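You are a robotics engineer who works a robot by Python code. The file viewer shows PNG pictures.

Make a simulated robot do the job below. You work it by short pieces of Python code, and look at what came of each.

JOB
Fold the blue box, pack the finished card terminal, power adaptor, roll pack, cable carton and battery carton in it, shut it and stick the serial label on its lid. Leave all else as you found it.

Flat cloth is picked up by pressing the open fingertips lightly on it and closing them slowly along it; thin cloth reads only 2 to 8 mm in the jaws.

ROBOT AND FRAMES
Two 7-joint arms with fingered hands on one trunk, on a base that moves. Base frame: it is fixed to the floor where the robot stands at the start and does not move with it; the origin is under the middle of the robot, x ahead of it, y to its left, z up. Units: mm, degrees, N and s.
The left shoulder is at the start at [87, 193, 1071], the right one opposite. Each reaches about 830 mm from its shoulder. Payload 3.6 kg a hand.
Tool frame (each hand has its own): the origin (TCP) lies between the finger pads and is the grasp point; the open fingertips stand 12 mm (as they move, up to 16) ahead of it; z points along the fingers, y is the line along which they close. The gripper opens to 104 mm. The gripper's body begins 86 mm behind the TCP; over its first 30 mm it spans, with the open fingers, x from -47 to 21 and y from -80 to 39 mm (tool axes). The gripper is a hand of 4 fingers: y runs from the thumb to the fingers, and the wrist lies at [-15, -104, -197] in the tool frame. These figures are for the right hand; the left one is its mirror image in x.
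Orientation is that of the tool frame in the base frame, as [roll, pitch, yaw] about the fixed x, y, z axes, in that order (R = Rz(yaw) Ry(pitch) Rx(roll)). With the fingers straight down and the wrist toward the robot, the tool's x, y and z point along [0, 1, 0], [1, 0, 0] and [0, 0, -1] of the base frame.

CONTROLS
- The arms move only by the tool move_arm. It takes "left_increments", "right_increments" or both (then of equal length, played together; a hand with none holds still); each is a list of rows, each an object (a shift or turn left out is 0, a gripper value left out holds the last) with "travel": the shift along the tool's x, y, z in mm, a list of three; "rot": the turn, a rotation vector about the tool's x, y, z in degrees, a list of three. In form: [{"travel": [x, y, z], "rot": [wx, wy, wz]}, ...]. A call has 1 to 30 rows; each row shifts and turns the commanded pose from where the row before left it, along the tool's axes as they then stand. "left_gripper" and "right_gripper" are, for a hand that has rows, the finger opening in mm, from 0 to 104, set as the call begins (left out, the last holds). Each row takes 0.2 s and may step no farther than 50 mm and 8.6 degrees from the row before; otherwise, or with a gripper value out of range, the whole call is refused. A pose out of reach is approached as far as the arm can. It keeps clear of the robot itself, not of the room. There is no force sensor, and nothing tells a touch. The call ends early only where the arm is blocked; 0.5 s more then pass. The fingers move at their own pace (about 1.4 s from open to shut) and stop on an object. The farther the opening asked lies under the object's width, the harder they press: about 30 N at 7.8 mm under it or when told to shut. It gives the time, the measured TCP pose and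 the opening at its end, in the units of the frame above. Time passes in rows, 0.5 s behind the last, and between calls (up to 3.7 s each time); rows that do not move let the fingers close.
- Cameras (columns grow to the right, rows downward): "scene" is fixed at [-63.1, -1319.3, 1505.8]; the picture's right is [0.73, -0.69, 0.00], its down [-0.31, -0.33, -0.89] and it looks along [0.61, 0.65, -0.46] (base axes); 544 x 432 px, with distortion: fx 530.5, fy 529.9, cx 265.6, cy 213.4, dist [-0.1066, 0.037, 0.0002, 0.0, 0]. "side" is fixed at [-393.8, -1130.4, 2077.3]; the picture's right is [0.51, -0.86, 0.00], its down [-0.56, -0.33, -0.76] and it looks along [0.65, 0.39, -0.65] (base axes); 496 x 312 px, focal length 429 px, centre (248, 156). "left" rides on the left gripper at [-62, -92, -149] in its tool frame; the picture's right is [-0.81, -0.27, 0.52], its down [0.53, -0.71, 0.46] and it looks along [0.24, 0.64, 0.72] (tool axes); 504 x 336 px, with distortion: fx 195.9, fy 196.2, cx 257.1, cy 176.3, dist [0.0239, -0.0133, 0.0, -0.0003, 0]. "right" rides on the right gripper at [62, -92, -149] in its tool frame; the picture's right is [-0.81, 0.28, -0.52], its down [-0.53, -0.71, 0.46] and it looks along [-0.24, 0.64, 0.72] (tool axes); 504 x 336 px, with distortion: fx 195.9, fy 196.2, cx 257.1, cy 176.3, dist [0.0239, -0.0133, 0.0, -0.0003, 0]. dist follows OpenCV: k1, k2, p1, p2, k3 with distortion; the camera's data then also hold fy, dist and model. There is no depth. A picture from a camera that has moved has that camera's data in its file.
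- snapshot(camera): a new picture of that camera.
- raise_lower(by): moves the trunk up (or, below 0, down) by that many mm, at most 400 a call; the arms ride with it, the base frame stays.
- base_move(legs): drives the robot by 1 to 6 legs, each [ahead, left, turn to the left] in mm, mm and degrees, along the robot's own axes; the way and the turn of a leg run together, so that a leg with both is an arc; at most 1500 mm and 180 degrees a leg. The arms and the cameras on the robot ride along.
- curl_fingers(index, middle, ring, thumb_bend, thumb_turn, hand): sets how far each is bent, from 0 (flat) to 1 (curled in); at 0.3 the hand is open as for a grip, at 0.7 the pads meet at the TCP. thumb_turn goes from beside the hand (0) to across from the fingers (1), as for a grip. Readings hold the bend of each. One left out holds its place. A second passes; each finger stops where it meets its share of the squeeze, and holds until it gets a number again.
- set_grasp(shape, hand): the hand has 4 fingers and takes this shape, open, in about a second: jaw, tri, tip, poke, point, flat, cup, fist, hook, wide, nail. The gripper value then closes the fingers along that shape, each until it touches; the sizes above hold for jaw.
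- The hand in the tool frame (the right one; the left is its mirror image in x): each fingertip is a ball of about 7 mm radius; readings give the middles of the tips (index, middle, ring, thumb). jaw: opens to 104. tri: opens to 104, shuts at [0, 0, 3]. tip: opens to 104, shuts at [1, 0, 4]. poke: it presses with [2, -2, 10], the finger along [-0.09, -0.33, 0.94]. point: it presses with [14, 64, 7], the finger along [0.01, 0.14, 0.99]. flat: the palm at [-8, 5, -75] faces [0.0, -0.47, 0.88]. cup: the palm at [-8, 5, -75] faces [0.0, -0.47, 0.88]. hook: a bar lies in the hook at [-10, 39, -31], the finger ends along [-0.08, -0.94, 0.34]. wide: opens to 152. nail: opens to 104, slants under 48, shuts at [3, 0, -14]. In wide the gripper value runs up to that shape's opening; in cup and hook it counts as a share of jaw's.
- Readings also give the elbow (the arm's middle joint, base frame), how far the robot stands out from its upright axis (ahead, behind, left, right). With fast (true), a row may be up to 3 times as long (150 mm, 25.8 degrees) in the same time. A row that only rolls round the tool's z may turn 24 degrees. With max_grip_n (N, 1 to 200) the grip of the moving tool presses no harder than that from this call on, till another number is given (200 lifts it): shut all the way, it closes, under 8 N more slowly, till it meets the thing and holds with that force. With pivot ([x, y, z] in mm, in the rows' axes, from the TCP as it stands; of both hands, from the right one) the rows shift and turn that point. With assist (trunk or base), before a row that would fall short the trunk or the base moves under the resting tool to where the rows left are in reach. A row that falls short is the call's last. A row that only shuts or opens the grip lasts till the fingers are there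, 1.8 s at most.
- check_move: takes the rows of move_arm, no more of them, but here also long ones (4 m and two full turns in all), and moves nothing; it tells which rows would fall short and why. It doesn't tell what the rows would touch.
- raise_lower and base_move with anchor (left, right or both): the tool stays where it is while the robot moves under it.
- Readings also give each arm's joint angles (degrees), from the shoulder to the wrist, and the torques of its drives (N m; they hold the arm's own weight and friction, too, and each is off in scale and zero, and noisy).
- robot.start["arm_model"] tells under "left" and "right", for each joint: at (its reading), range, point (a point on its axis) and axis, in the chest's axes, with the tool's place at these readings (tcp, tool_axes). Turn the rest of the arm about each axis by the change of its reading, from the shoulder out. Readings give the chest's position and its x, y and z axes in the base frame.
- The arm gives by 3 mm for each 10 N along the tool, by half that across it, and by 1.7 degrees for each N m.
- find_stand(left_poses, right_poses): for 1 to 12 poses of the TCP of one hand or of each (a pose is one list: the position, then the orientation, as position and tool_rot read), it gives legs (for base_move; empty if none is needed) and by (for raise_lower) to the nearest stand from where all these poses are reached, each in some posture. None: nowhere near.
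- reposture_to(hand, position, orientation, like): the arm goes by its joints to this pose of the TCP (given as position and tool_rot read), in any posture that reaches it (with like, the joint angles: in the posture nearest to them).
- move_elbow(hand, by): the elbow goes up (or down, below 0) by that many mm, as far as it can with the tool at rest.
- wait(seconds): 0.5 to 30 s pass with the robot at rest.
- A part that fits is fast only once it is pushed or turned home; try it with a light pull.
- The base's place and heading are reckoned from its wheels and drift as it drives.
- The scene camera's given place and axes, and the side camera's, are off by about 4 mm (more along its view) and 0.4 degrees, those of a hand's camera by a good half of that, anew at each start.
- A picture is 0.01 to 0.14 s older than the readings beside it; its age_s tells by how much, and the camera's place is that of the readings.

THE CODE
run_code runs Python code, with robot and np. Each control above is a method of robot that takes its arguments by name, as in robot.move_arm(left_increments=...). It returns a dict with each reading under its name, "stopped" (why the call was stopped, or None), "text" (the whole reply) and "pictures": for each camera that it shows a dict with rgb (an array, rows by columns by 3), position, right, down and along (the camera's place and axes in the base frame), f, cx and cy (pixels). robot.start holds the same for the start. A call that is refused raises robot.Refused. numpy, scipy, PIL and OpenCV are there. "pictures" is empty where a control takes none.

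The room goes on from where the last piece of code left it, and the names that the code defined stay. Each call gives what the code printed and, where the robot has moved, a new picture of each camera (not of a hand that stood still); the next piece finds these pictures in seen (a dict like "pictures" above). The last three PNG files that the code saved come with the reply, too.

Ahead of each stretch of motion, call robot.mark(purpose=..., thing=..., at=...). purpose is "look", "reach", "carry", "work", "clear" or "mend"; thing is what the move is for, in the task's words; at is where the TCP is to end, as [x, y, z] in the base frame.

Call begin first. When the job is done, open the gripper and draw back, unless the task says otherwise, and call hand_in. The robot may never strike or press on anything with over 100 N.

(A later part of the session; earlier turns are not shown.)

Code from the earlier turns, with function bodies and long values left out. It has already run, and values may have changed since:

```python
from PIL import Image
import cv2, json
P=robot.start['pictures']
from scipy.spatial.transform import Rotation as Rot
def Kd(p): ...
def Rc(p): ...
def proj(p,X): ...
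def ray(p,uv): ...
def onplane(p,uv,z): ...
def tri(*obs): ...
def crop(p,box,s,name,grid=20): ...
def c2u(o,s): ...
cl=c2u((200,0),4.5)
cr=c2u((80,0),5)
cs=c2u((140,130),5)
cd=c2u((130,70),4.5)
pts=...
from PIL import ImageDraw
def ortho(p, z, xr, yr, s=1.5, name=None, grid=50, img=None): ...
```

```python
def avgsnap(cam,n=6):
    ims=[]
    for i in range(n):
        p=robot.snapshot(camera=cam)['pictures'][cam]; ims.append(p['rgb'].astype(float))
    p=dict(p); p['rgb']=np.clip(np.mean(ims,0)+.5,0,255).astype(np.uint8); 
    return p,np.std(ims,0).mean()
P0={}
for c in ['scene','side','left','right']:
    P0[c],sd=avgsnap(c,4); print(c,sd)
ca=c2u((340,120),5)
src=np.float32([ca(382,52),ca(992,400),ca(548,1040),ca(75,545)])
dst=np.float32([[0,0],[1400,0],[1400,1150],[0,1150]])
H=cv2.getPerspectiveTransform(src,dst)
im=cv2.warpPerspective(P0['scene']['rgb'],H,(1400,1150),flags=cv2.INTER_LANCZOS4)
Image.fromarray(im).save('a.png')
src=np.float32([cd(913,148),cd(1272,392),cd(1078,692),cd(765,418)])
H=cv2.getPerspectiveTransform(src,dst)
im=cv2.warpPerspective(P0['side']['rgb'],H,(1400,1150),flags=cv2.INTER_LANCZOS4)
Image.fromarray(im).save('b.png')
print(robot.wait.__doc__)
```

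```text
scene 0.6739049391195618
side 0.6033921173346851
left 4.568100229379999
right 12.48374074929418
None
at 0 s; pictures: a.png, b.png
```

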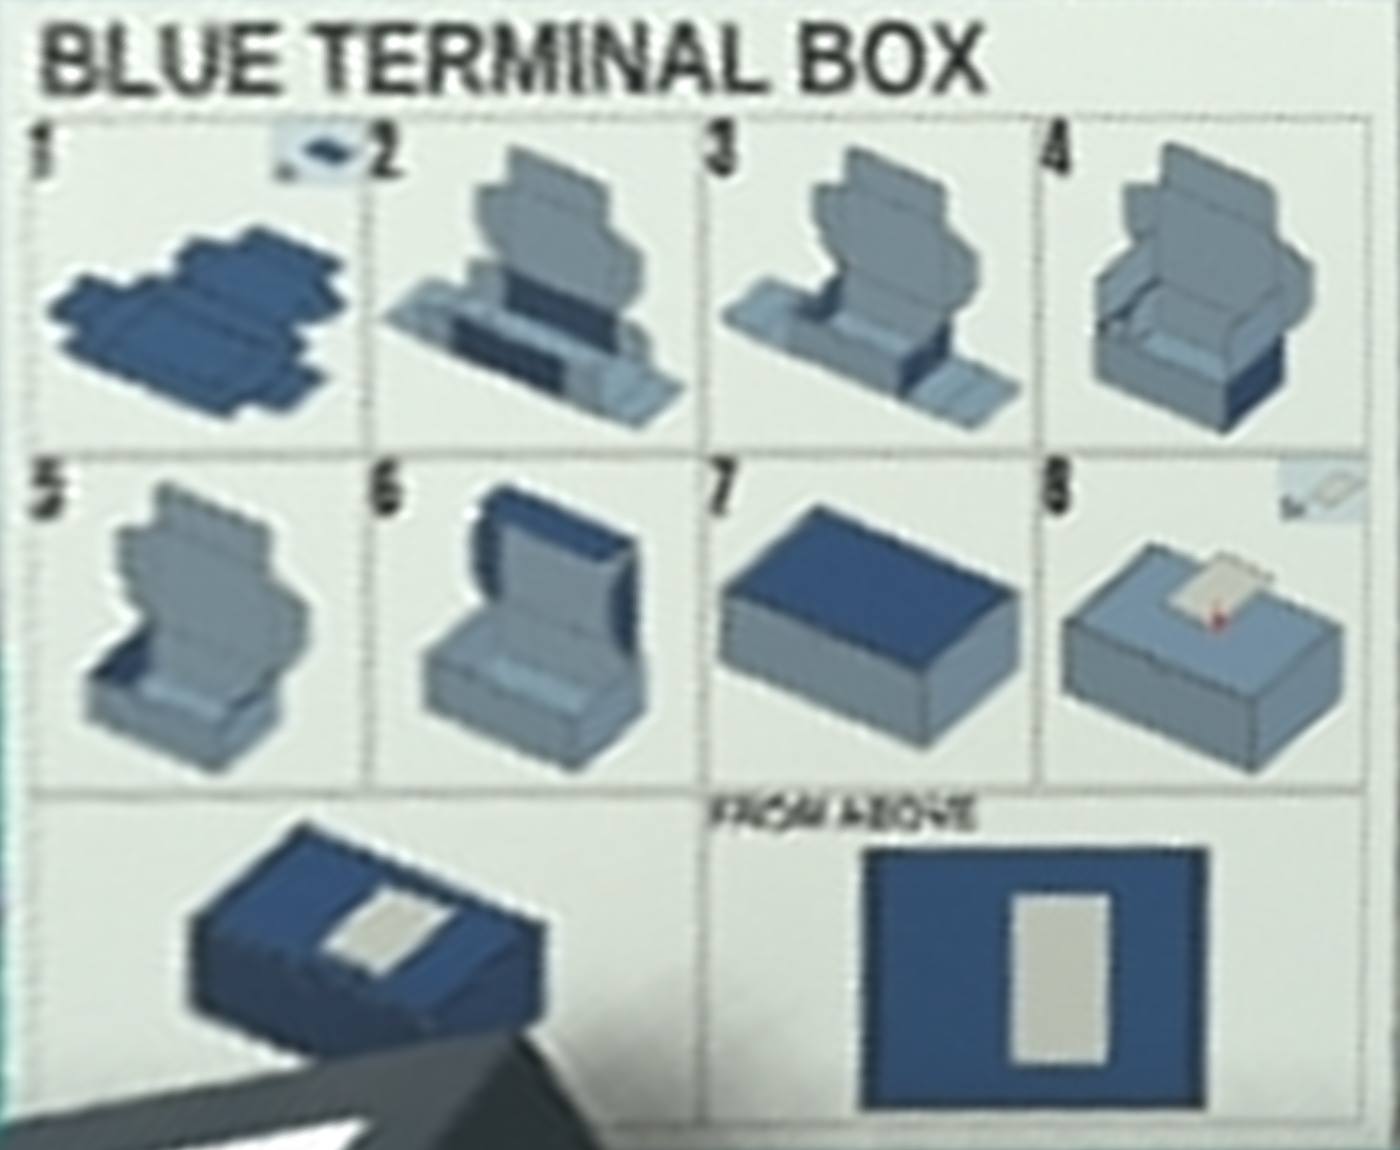

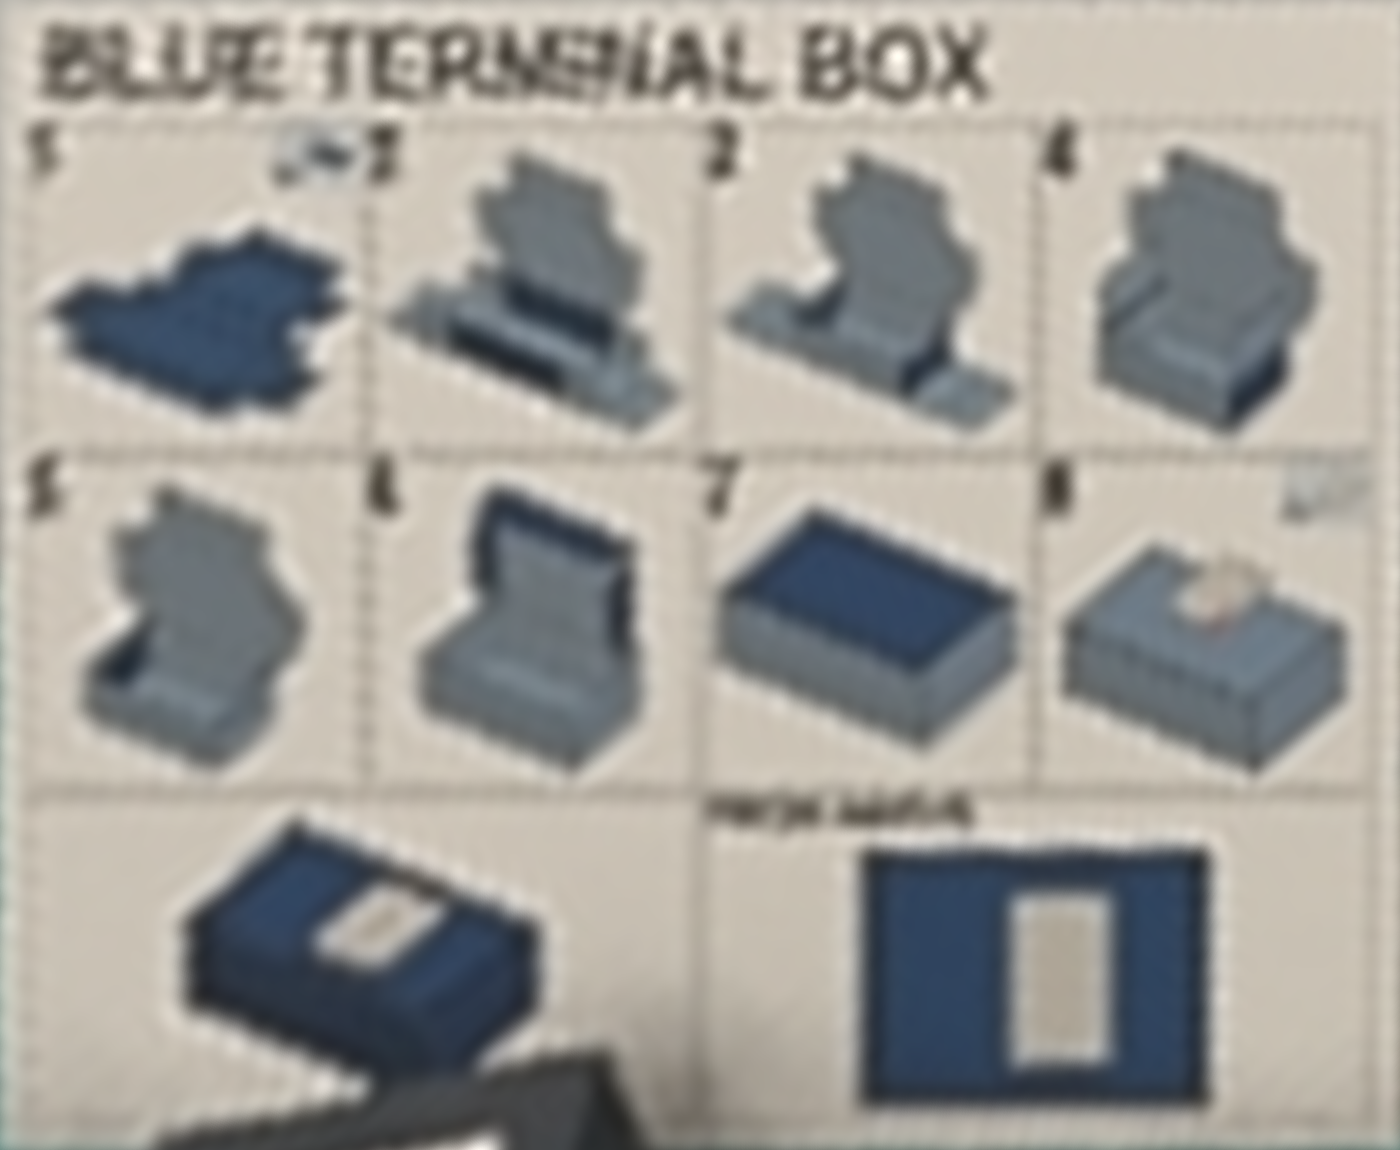

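```python
crop(P0['scene'],(0,30,180,240),6,'a.png')
crop(P0['side'],(0,60,240,312),4.5,'b.png')
ims=[robot.snapshot(camera='right')['pictures']['right']['rgb'] for i in range(4)]
print([im.mean() for im in ims])
Image.fromarray(np.vstack([np.hstack(ims[:2]),np.hstack(ims[2:])])).save('c.png')
```

```text
[np.float64(154.53430492567398), np.float64(155.9853867472915), np.float64(147.92516022612747), np.float64(154.466832797934)]
at 0 s; pictures: a.png, b.png, c.png
```

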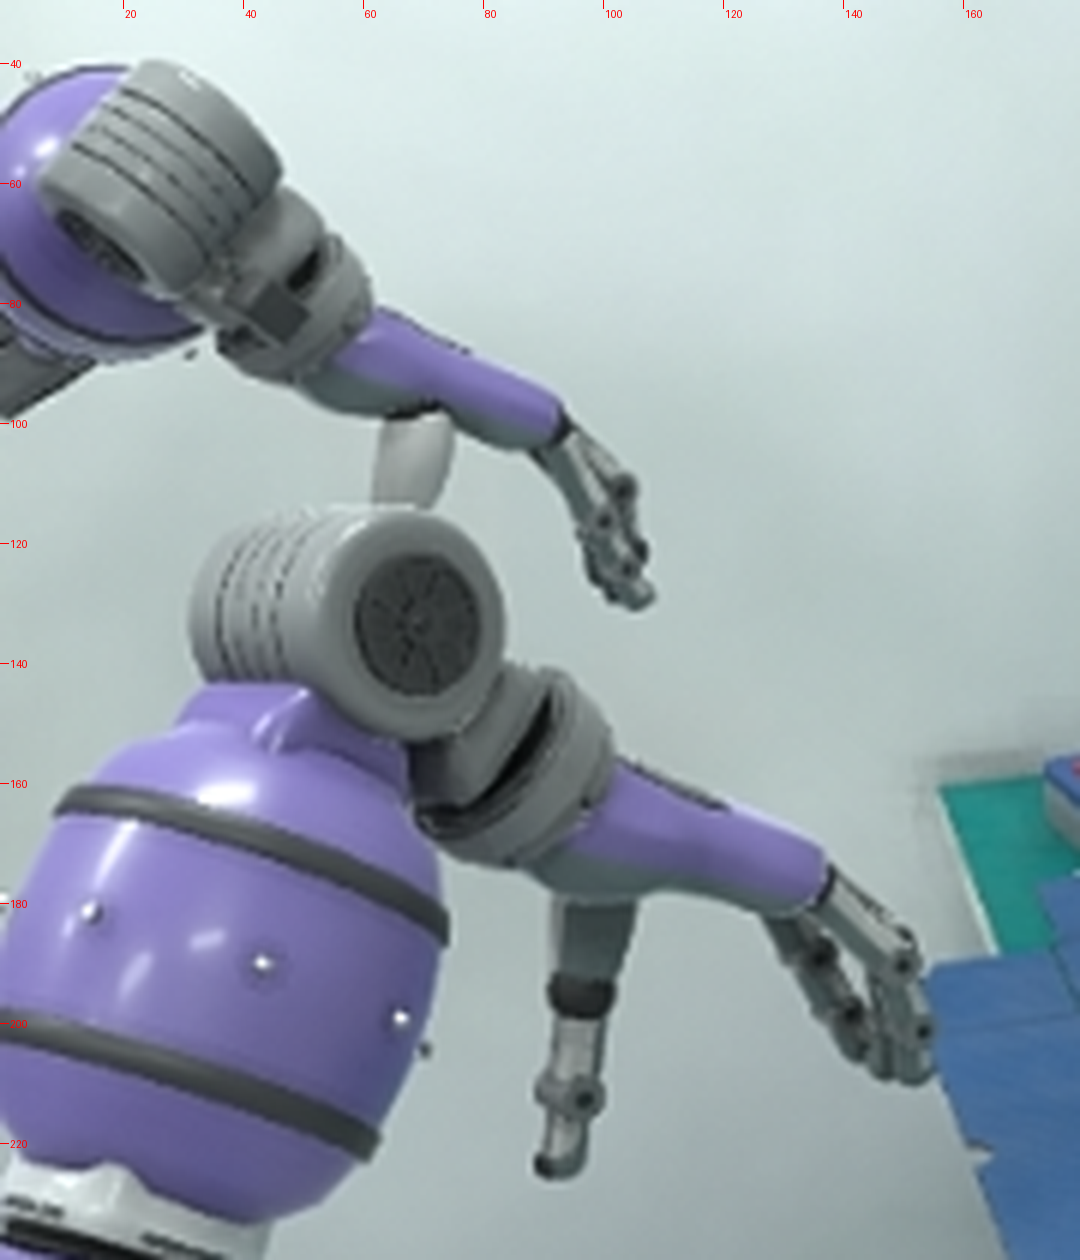

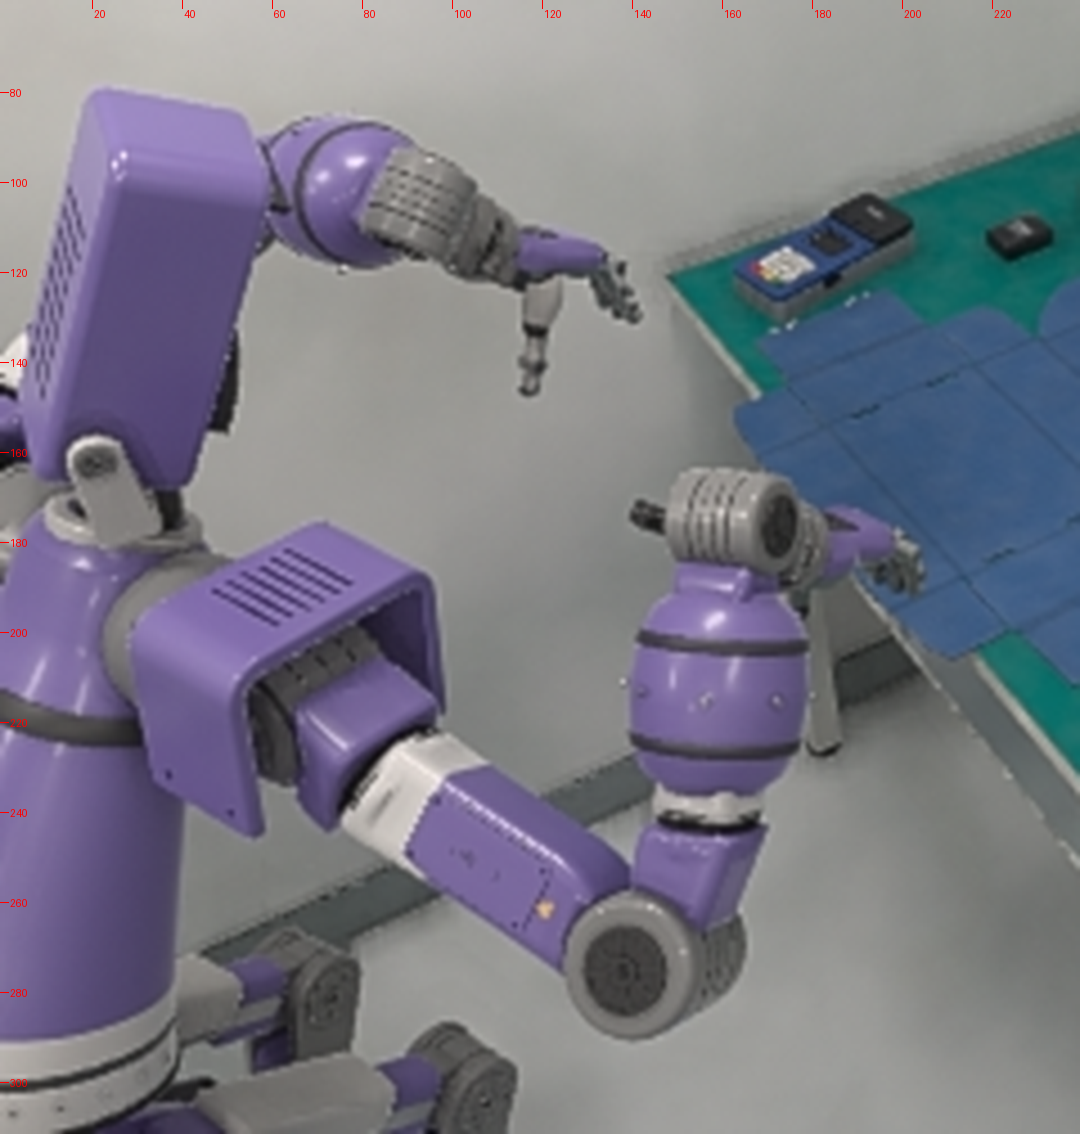

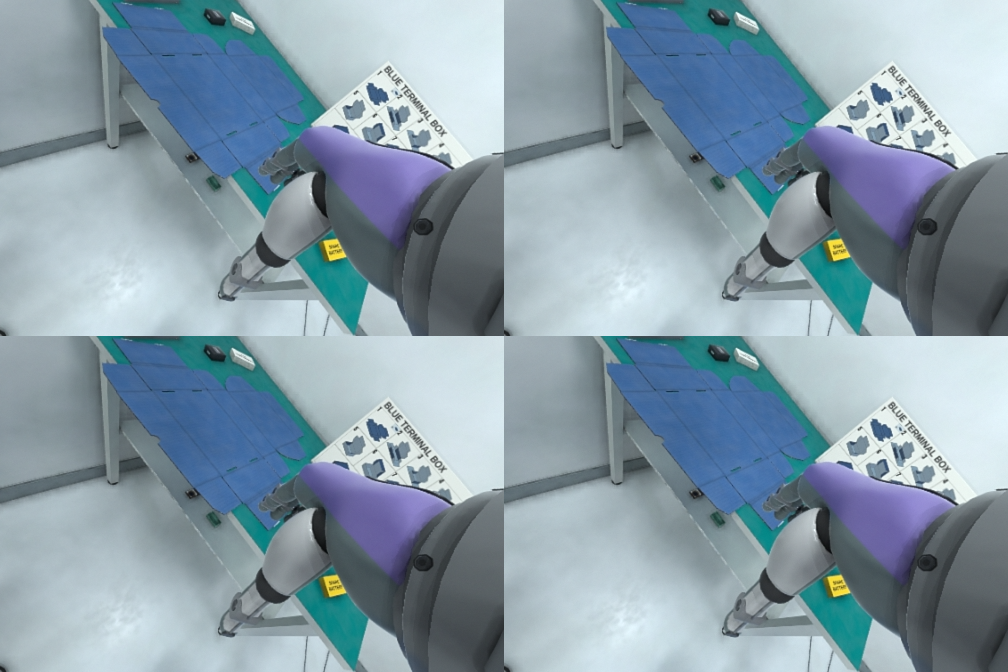

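```python
from scipy.optimize import least_squares
N=None
raw=[((970,577),(708,704),(305,550),(383,536)),((871,334),(920,610),(632,493),(538,460)),((416,718),(360,273),(205,342),(240,381)),((414,510),(638,268),(490,303),(395,316)),
((1288,632),(722,891),(222,656),(366,614)),((1222,514),(812,837),(340,632),(420,586)),((1302,185),N,(738,661),(634,566)),(N,(942,970),(413,726),(490,641)),
((1016,200),(1047,682),(800,520),(636,466)),((820,257),(981,569),(772,466),(600,424)),((895,83),N,(1050,484),(747,410)),((294,836),(113,137),N,(148,367)),
(N,(163,13),(165,236),(173,300)),((212,594),(455,53),(403,204),(308,246)),((420,431),(735,273),(615,285),(455,290)),
((929,513),(760,665),(385,534),(418,510)),((877,388),(868,619),(553,505),(497,469)),((423,661),(442,277),(272,334),(280,367)),((419,553),(586,273),(423,312),(356,334))]
cams=['left','right','scene','side']; conv=[cl,cr,cs,cd]
def adj(p,d):
    q=dict(p); R=Rc(p); 
    q['position']=np.array(p['position'])+np.array(d[:3])@R
    R2=Rot.from_rotvec(np.radians(d[3:6])).as_matrix().T@R
    q['right'],q['down'],q['along']=R2
    return q
sig={'left':[2.5,2.5,3.5,.3,.3,.3],'right':[2.5,2.5,3.5,.3,.3,.3],'scene':[4,4,8,.4,.4,.4],'side':[4,4,8,.4,.4,.4]}
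def res(x):
    z=x[0]; D=x[1:25].reshape(4,6); X=x[25:].reshape(-1,2); r=[]
    for j,c in enumerate(cams):
        q=adj(P[c],D[j]); r+=list(D[j]/sig[c])
        for i,o in enumerate(raw):
            if o[j] is not None: r+=list((proj(q,[*X[i],z])[0]-conv[j](*o[j]))/.5)
    return np.array(r)
X0=[onplane(P['scene' if o[2] else 'side'],(cs(*o[2]) if o[2] else cd(*o[3])),828)[0,:2] for o in raw]
s=least_squares(res,np.r_[828,np.zeros(24),np.ravel(X0)],loss='soft_l1')
print(s.x[0],np.sqrt(np.linalg.inv(s.jac.T@s.jac)[0,0])); D0=dict(zip(cams,s.x[1:25].reshape(4,6)))
for c in cams: print(c,np.round(D0[c],2).tolist())
Xb=s.x[25:].reshape(-1,2); print(Xb, np.sqrt(np.mean(s.fun**2)))
ctr=Xb[:4].mean(0); v=(Xb[2]+Xb[3]-Xb[0]-Xb[1]); th=np.degrees(np.arctan2(v[1],v[0]))-90
print(ctr,th)
R2=Rot.from_euler('z',th,degrees=True).as_matrix()[:2,:2]
print((Xb-ctr)@R2)
```

```text
825.1400687854089 3.6265005474936163
left [-0.17, 0.31, -3.29, 0.32, -0.02, -0.1]
right [-0.27, -1.18, -0.01, -0.19, 0.2, 0.01]
scene [0.65, 4.26, 2.11, -0.13, 0.03, 0.11]
side [1.32, 0.0, 1.3, -0.1, -0.0, -0.11]
[[ 616.8 -366.2]
 [ 776.9 -438.4]
 [ 723.8 -126.9]
 [ 884.5 -197.8]
 [ 529.1 -413.7]
 [ 582.1 -438.7]
 [ 702.4 -586.8]
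 [ 557.3 -522.6]
 [ 800.8 -534. ]
 [ 854.  -464.3]
 [ 947.  -579.7]
 [ 698.2  -30. ]
 [ 796.8   21.7]
 [ 944.3  -42.3]
 [ 954.4 -234. ]
 [ 658.  -378.5]
 [ 741.3 -415.2]
 [ 759.3 -147.2]
 [ 844.  -183.3]] 1.171281493579936
[ 750.5 -282.3] -24.10438064508601
[[ -87.8 -131.1]
 [  87.8 -131.7]
 [ -87.9  130.9]
 [  87.9  131.9]
 [-148.5 -210.4]
 [ -89.8 -211.5]
 [  80.5 -297.6]
 [ -78.2 -298.2]
 [ 148.7 -209.2]
 [ 168.8 -123.8]
 [ 300.8 -191.2]
 [-150.8  208.9]
 [ -81.9  296.4]
 [  78.8  298.3]
 [ 166.4  127.4]
 [ -45.1 -125.5]
 [  45.9 -125. ]
 [ -47.1  127. ]
 [  44.9  128.6]]
at 0 s; pictures: none, as the robot has not moved
```

```python
class Frame:
    def __init__(s,o,th): s.o=np.array(o,float); s.th=th; s.R=Rot.from_euler('z',th,degrees=True).as_matrix()
    def w(s,p): return np.array(p,float)@s.R.T+s.o
    def l(s,p): return (np.array(p,float)-s.o)@s.R
T=Frame([750.5,-282.3,825],-24.1)
def camF(p,F):
    q=dict(p); q['position']=F.l(p['position'])
    for k in ('right','down','along'): q[k]=np.array(p[k])@F.R
    return q
C0={c:camF(adj(P0[c],D0[c]),T) for c in cams}
ortho(C0['left'],0,(-200,450),(-330,330),2,'a.png',grid=25)
ortho(C0['right'],0,(-200,450),(-330,330),2,'b.png',grid=25)
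ortho(C0['side'],0,(-200,550),(-750,520),1.2,'c.png',grid=50)
print(T.l([0,0,0]))
```

```text
[-800.4  -48.8 -825. ]
at 0 s; pictures: a.png, b.png, c.png
```

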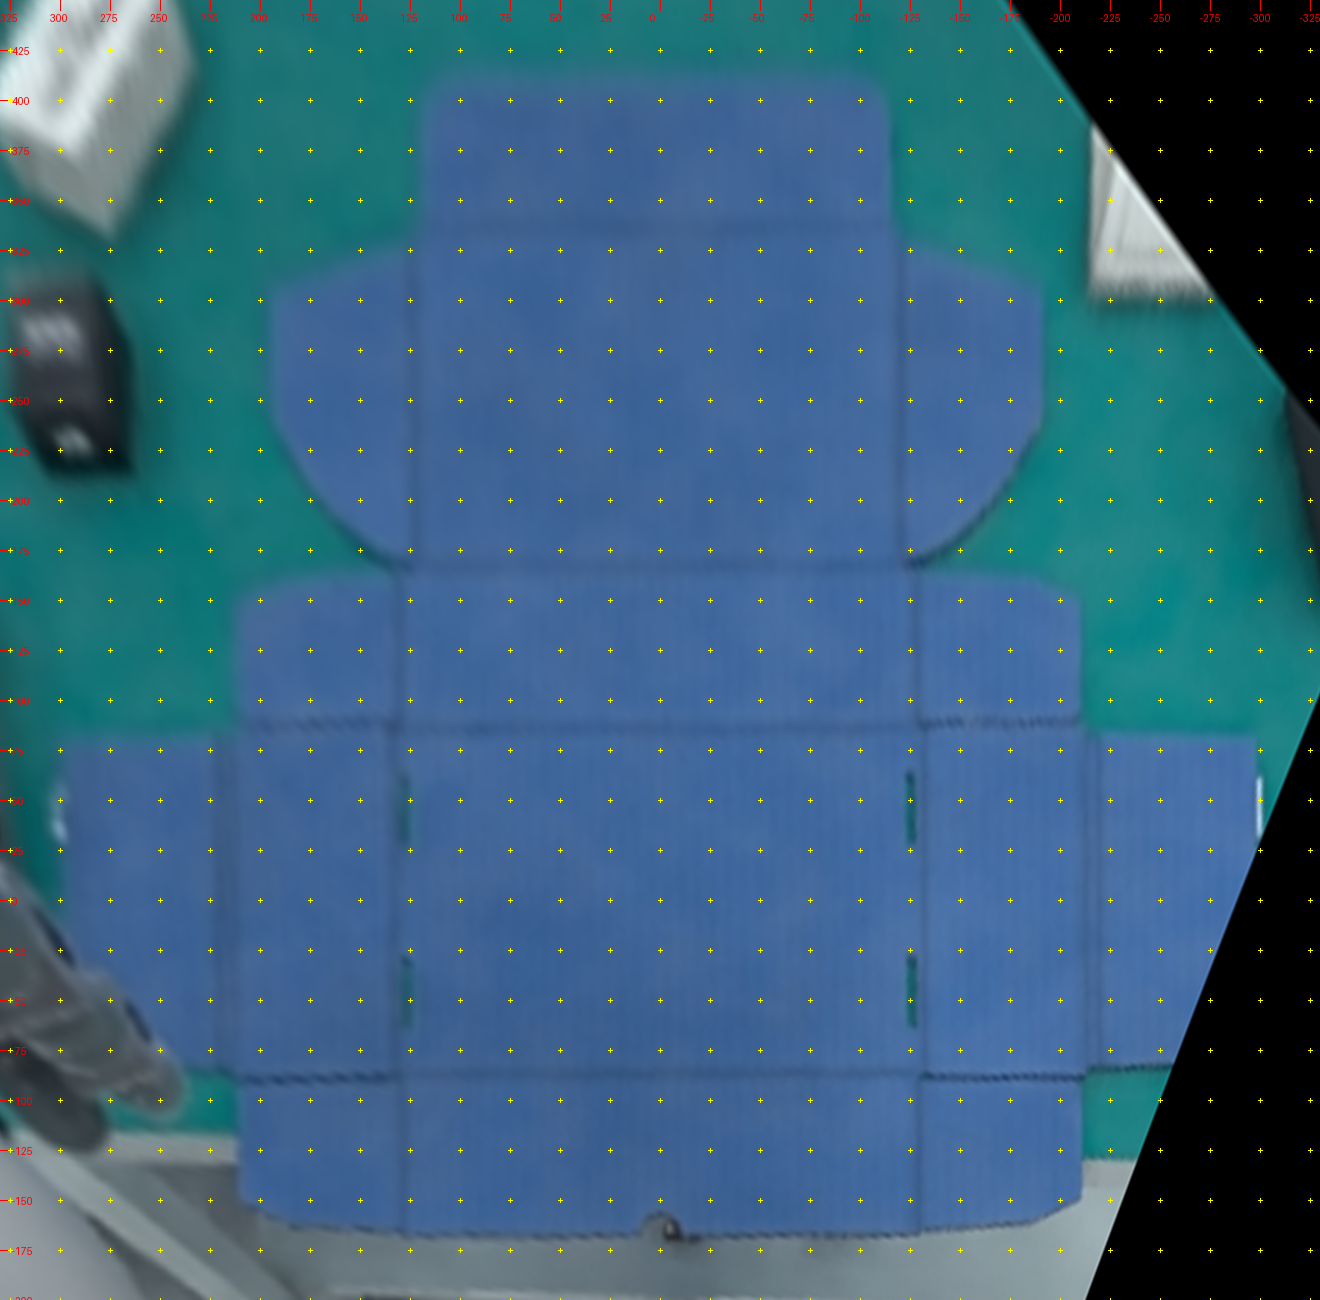

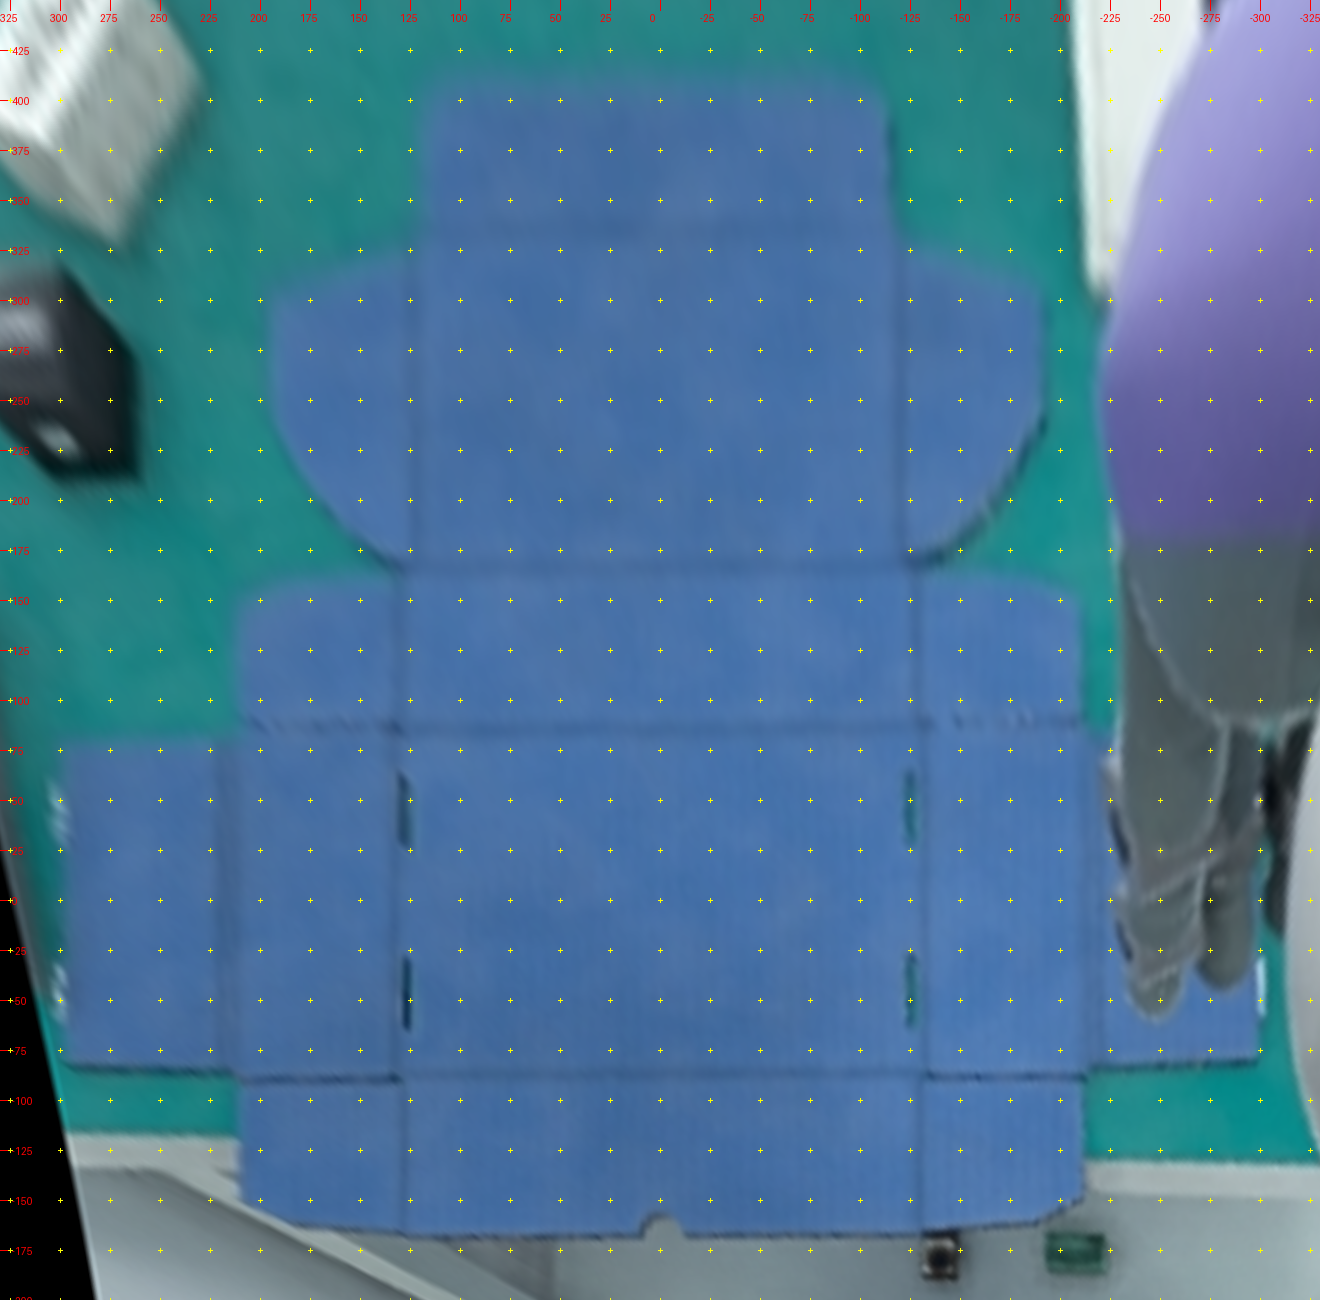

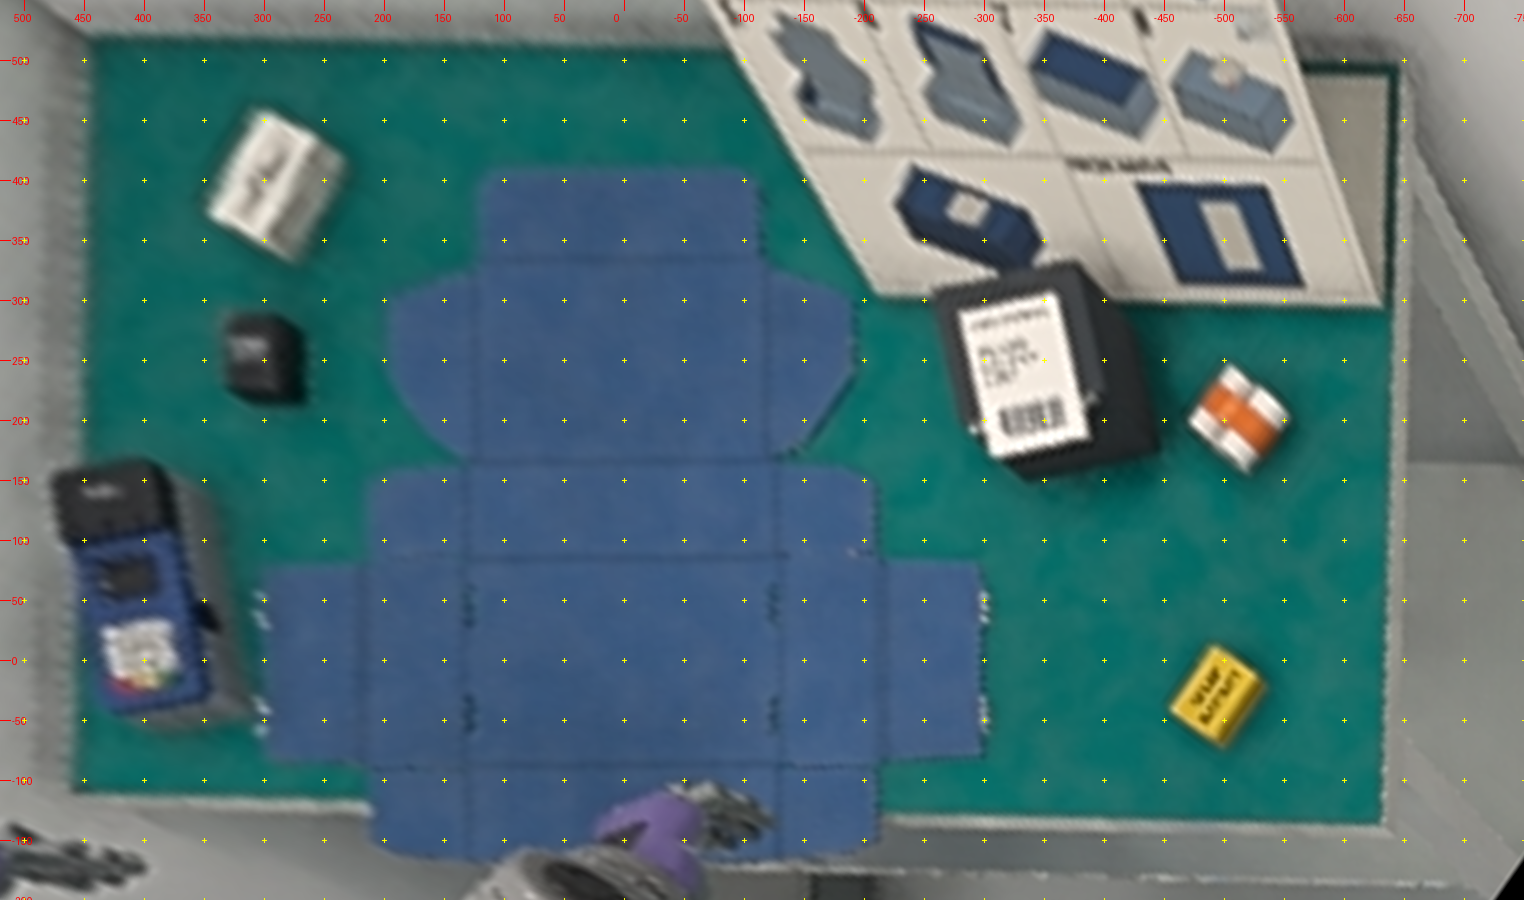

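```python
AM=robot.start['arm_model']
def fk(h,q,full=False):
    m=AM[h]; R=np.eye(3); t=np.zeros(3); pts=[]; axs=[]
    for i in range(7):
        p=np.array(m['point'][i]); a=np.array(m['axis'][i]); a=a/np.linalg.norm(a)
        pts.append(R@p+t); axs.append(R@a)
        Ri=Rot.from_rotvec(a*np.radians(q[i]-m['at'][i])).as_matrix()
        t=R@(p-Ri@p)+t; R=R@Ri
    pos=R@np.array(m['tcp'])+t; Rt=R@np.array(m['tool_axes']).T
    return (pos,Rt,np.array(pts),np.array(axs)) if full else (pos,Rt)
for h in AM:
    p,R,pts,ax=fk(h,[0,0,0,0,0,0,0],True); print(h,p,np.round(R,2).tolist()); print(np.c_[pts,ax*100])
ck=c2u((0,60),4.5)
print('knee',tri((P['side'],ck(485,1095)),(P['scene'],(14,388))))
Cs=C0['scene']; Cd=C0['side']
im=P0['scene']; crop(im,(0,250,544,432),2.6,'a.png'); crop(P0['right'],(0,0,504,336),2.8,'b.png'); crop(P0['left'],(0,0,504,336),2.8,'c.png')
r=robot.check_move(right_increments=[{'travel':[0,100,0]},{'travel':[0,500,0]}]); print(r)
```

```text
left [ -15.5  177.6 -820.5] [[0.0, 0.8, -0.6], [1.0, -0.0, 0.0], [-0.0, -0.6, -0.8]]
[[  20.   124.6    0.     0.  -100.     0. ]
 [  20.   192.6    0.   100.     0.    -0. ]
 [  20.   192.6  -93.6    0.     0.   100. ]
 [  49.1  192.6 -312.     0.  -100.     0. ]
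 [  19.9  192.6 -404.2    0.     0.   100. ]
 [  19.8  192.6 -600.    -0.  -100.     0. ]
 [  19.8  192.6 -655.1    0.    -0.   100. ]]
right [ -15.2 -177.6 -820.5] [[-0.0, 0.8, -0.6], [1.0, -0.0, -0.0], [-0.0, -0.6, -0.8]]
[[  20.  -124.6    0.     0.  -100.     0. ]
 [  20.  -192.6    0.  -100.     0.    -0. ]
 [  19.9 -192.6  -93.7    0.    -0.  -100. ]
 [  49.1 -192.5 -312.     0.  -100.     0. ]
 [  20.  -192.6 -404.2    0.    -0.  -100. ]
 [  20.  -192.6 -600.1    0.  -100.     0. ]
 [  20.  -192.6 -655.1    0.    -0.  -100. ]]
knee (array([ 132.1, -145. ,  475. ]), [6.7, 6.7])
{'stopped': None, 'text': 'right hand would fall short: row 2 (row 2: joint 2 at its end (1 is at the shoulder); short by 259.0 mm and 0.0 degrees; no clear posture reaches the last pose from here; it does with the base 450.0 mm ahead and 0.0 to the left; with assist the robot looks for a place from which the rows are in reach)\nright fingertips at the last pose, as now bent (base frame): [[1034.0, -423.0, 1010.0], [1035.0, -440.0, 1009.0], [1035.0, -457.0, 1013.0], [917.0, -429.0, 1011.0]]', 'right hand would fall short': 'row 2 (row 2: joint 2 at its end (1 is at the shoulder); short by 259.0 mm and 0.0 degrees; no clear posture reaches the last pose from here; it does with the base 450.0 mm ahead and 0.0 to the left; with assist the robot looks for a place from which the rows are in reach)', 'right fingertips at the last pose, as now bent (base frame)': [[1034.0, -423.0, 1010.0], [1035.0, -440.0, 1009.0], [1035.0, -457.0, 1013.0], [917.0, -429.0, 1011.0]], 'pictures': {}}
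at 0 s; pictures: scene, side, a.png, b.png, c.png
```

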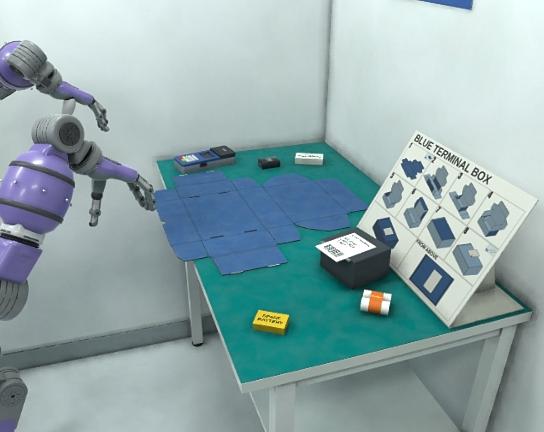

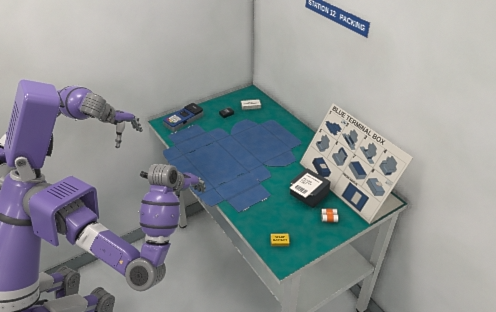

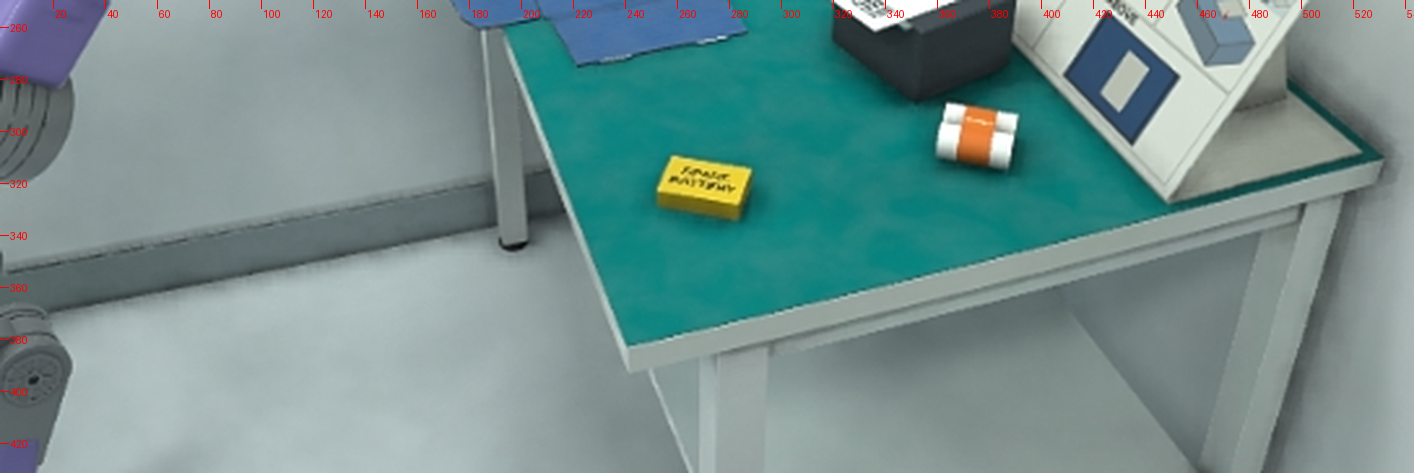

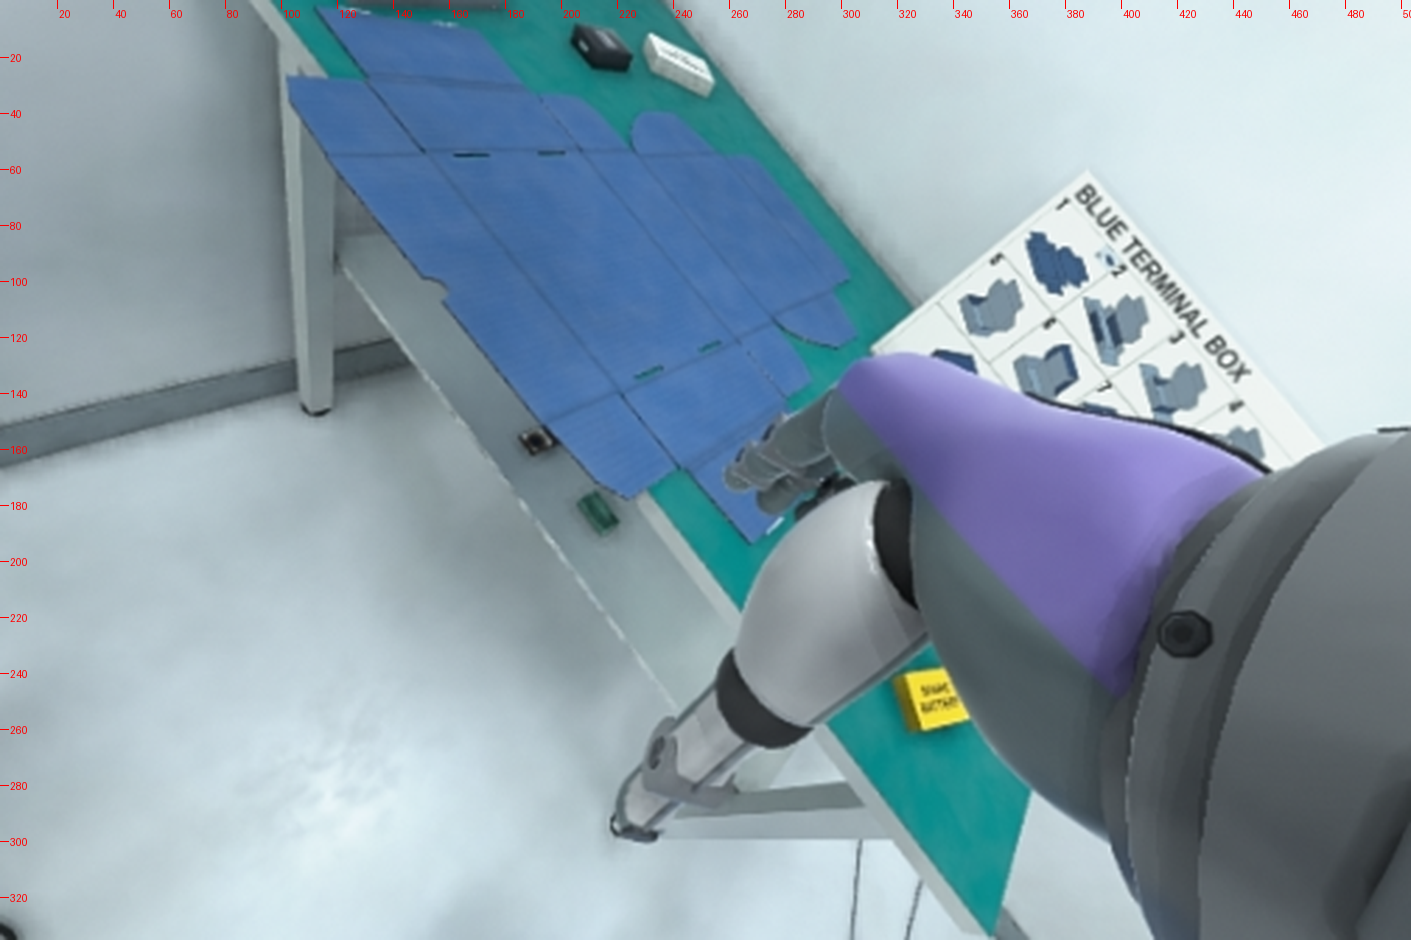

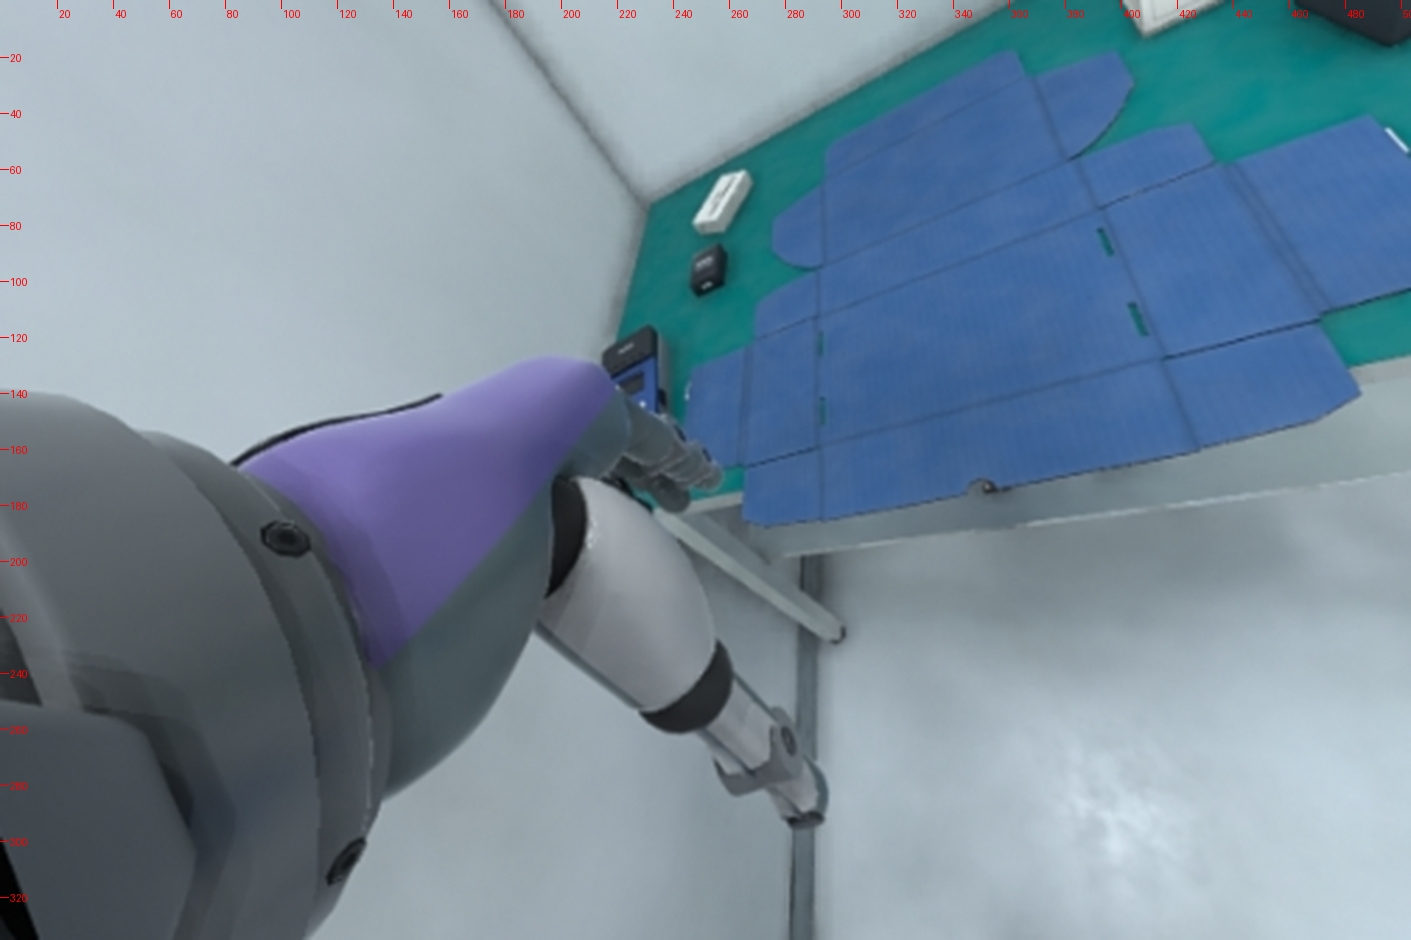

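```python
print('wall',onplane(Cs,[(30,369),(120,351),(180,339)],-823))
print('leg',onplane(Cs,[(197,343)],-823))
print('tableedge',onplane(Cs,[(241,383),(531,309),(156,160.5),(325,142)],-2))
print('shelf',tri((C0['right'],(120.5,92)),(C0['left'],(279,198))))
for z in (-500,-550,-600,-650): print(z,onplane(C0['right'],[(121,92),(215,218)],z),onplane(C0['left'],[(281,198),(500,168)],z))
crop(P0['scene'],(160,135,340,185),8,'a.png',10); crop(P0['side'],(155,92,275,140),12,'b.png',10); crop(P0['scene'],(240,220,410,340),8,'c.png',10)
```

```text
wall [[-694.6  491.7 -823. ]
 [-336.   486.3 -823. ]
 [ -84.4  480.6 -823. ]]
leg [[ -21.8  432.3 -823. ]]
tableedge [[-136.  -631.6   -2. ]
 [ 497.2 -643.8   -2. ]
 [-108.2  462.2   -2. ]
 [ 524.   435.4   -2. ]]
shelf (array([ -38.8,  325.8, -321.7]), [1.8, 1.8])
-500 [[  55.7  485.1 -500. ]
 [  31.6 -261.7 -500. ]] [[  48.8  402.4 -500. ]
 [  32.5 -421.4 -500. ]]
-550 [[  82.4  530.  -550. ]
 [  56.8 -261.4 -550. ]] [[  73.2  426.6 -550. ]
 [  56.1 -442.8 -550. ]]
-600 [[ 109.   574.9 -600. ]
 [  82.  -261.  -600. ]] [[  97.6  450.8 -600. ]
 [  79.6 -464.1 -600. ]]
-650 [[ 135.6  619.8 -650. ]
 [ 107.2 -260.7 -650. ]] [[ 122.1  475.  -650. ]
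 [ 103.1 -485.5 -650. ]]
at 0 s; pictures: a.png, b.png, c.png
```

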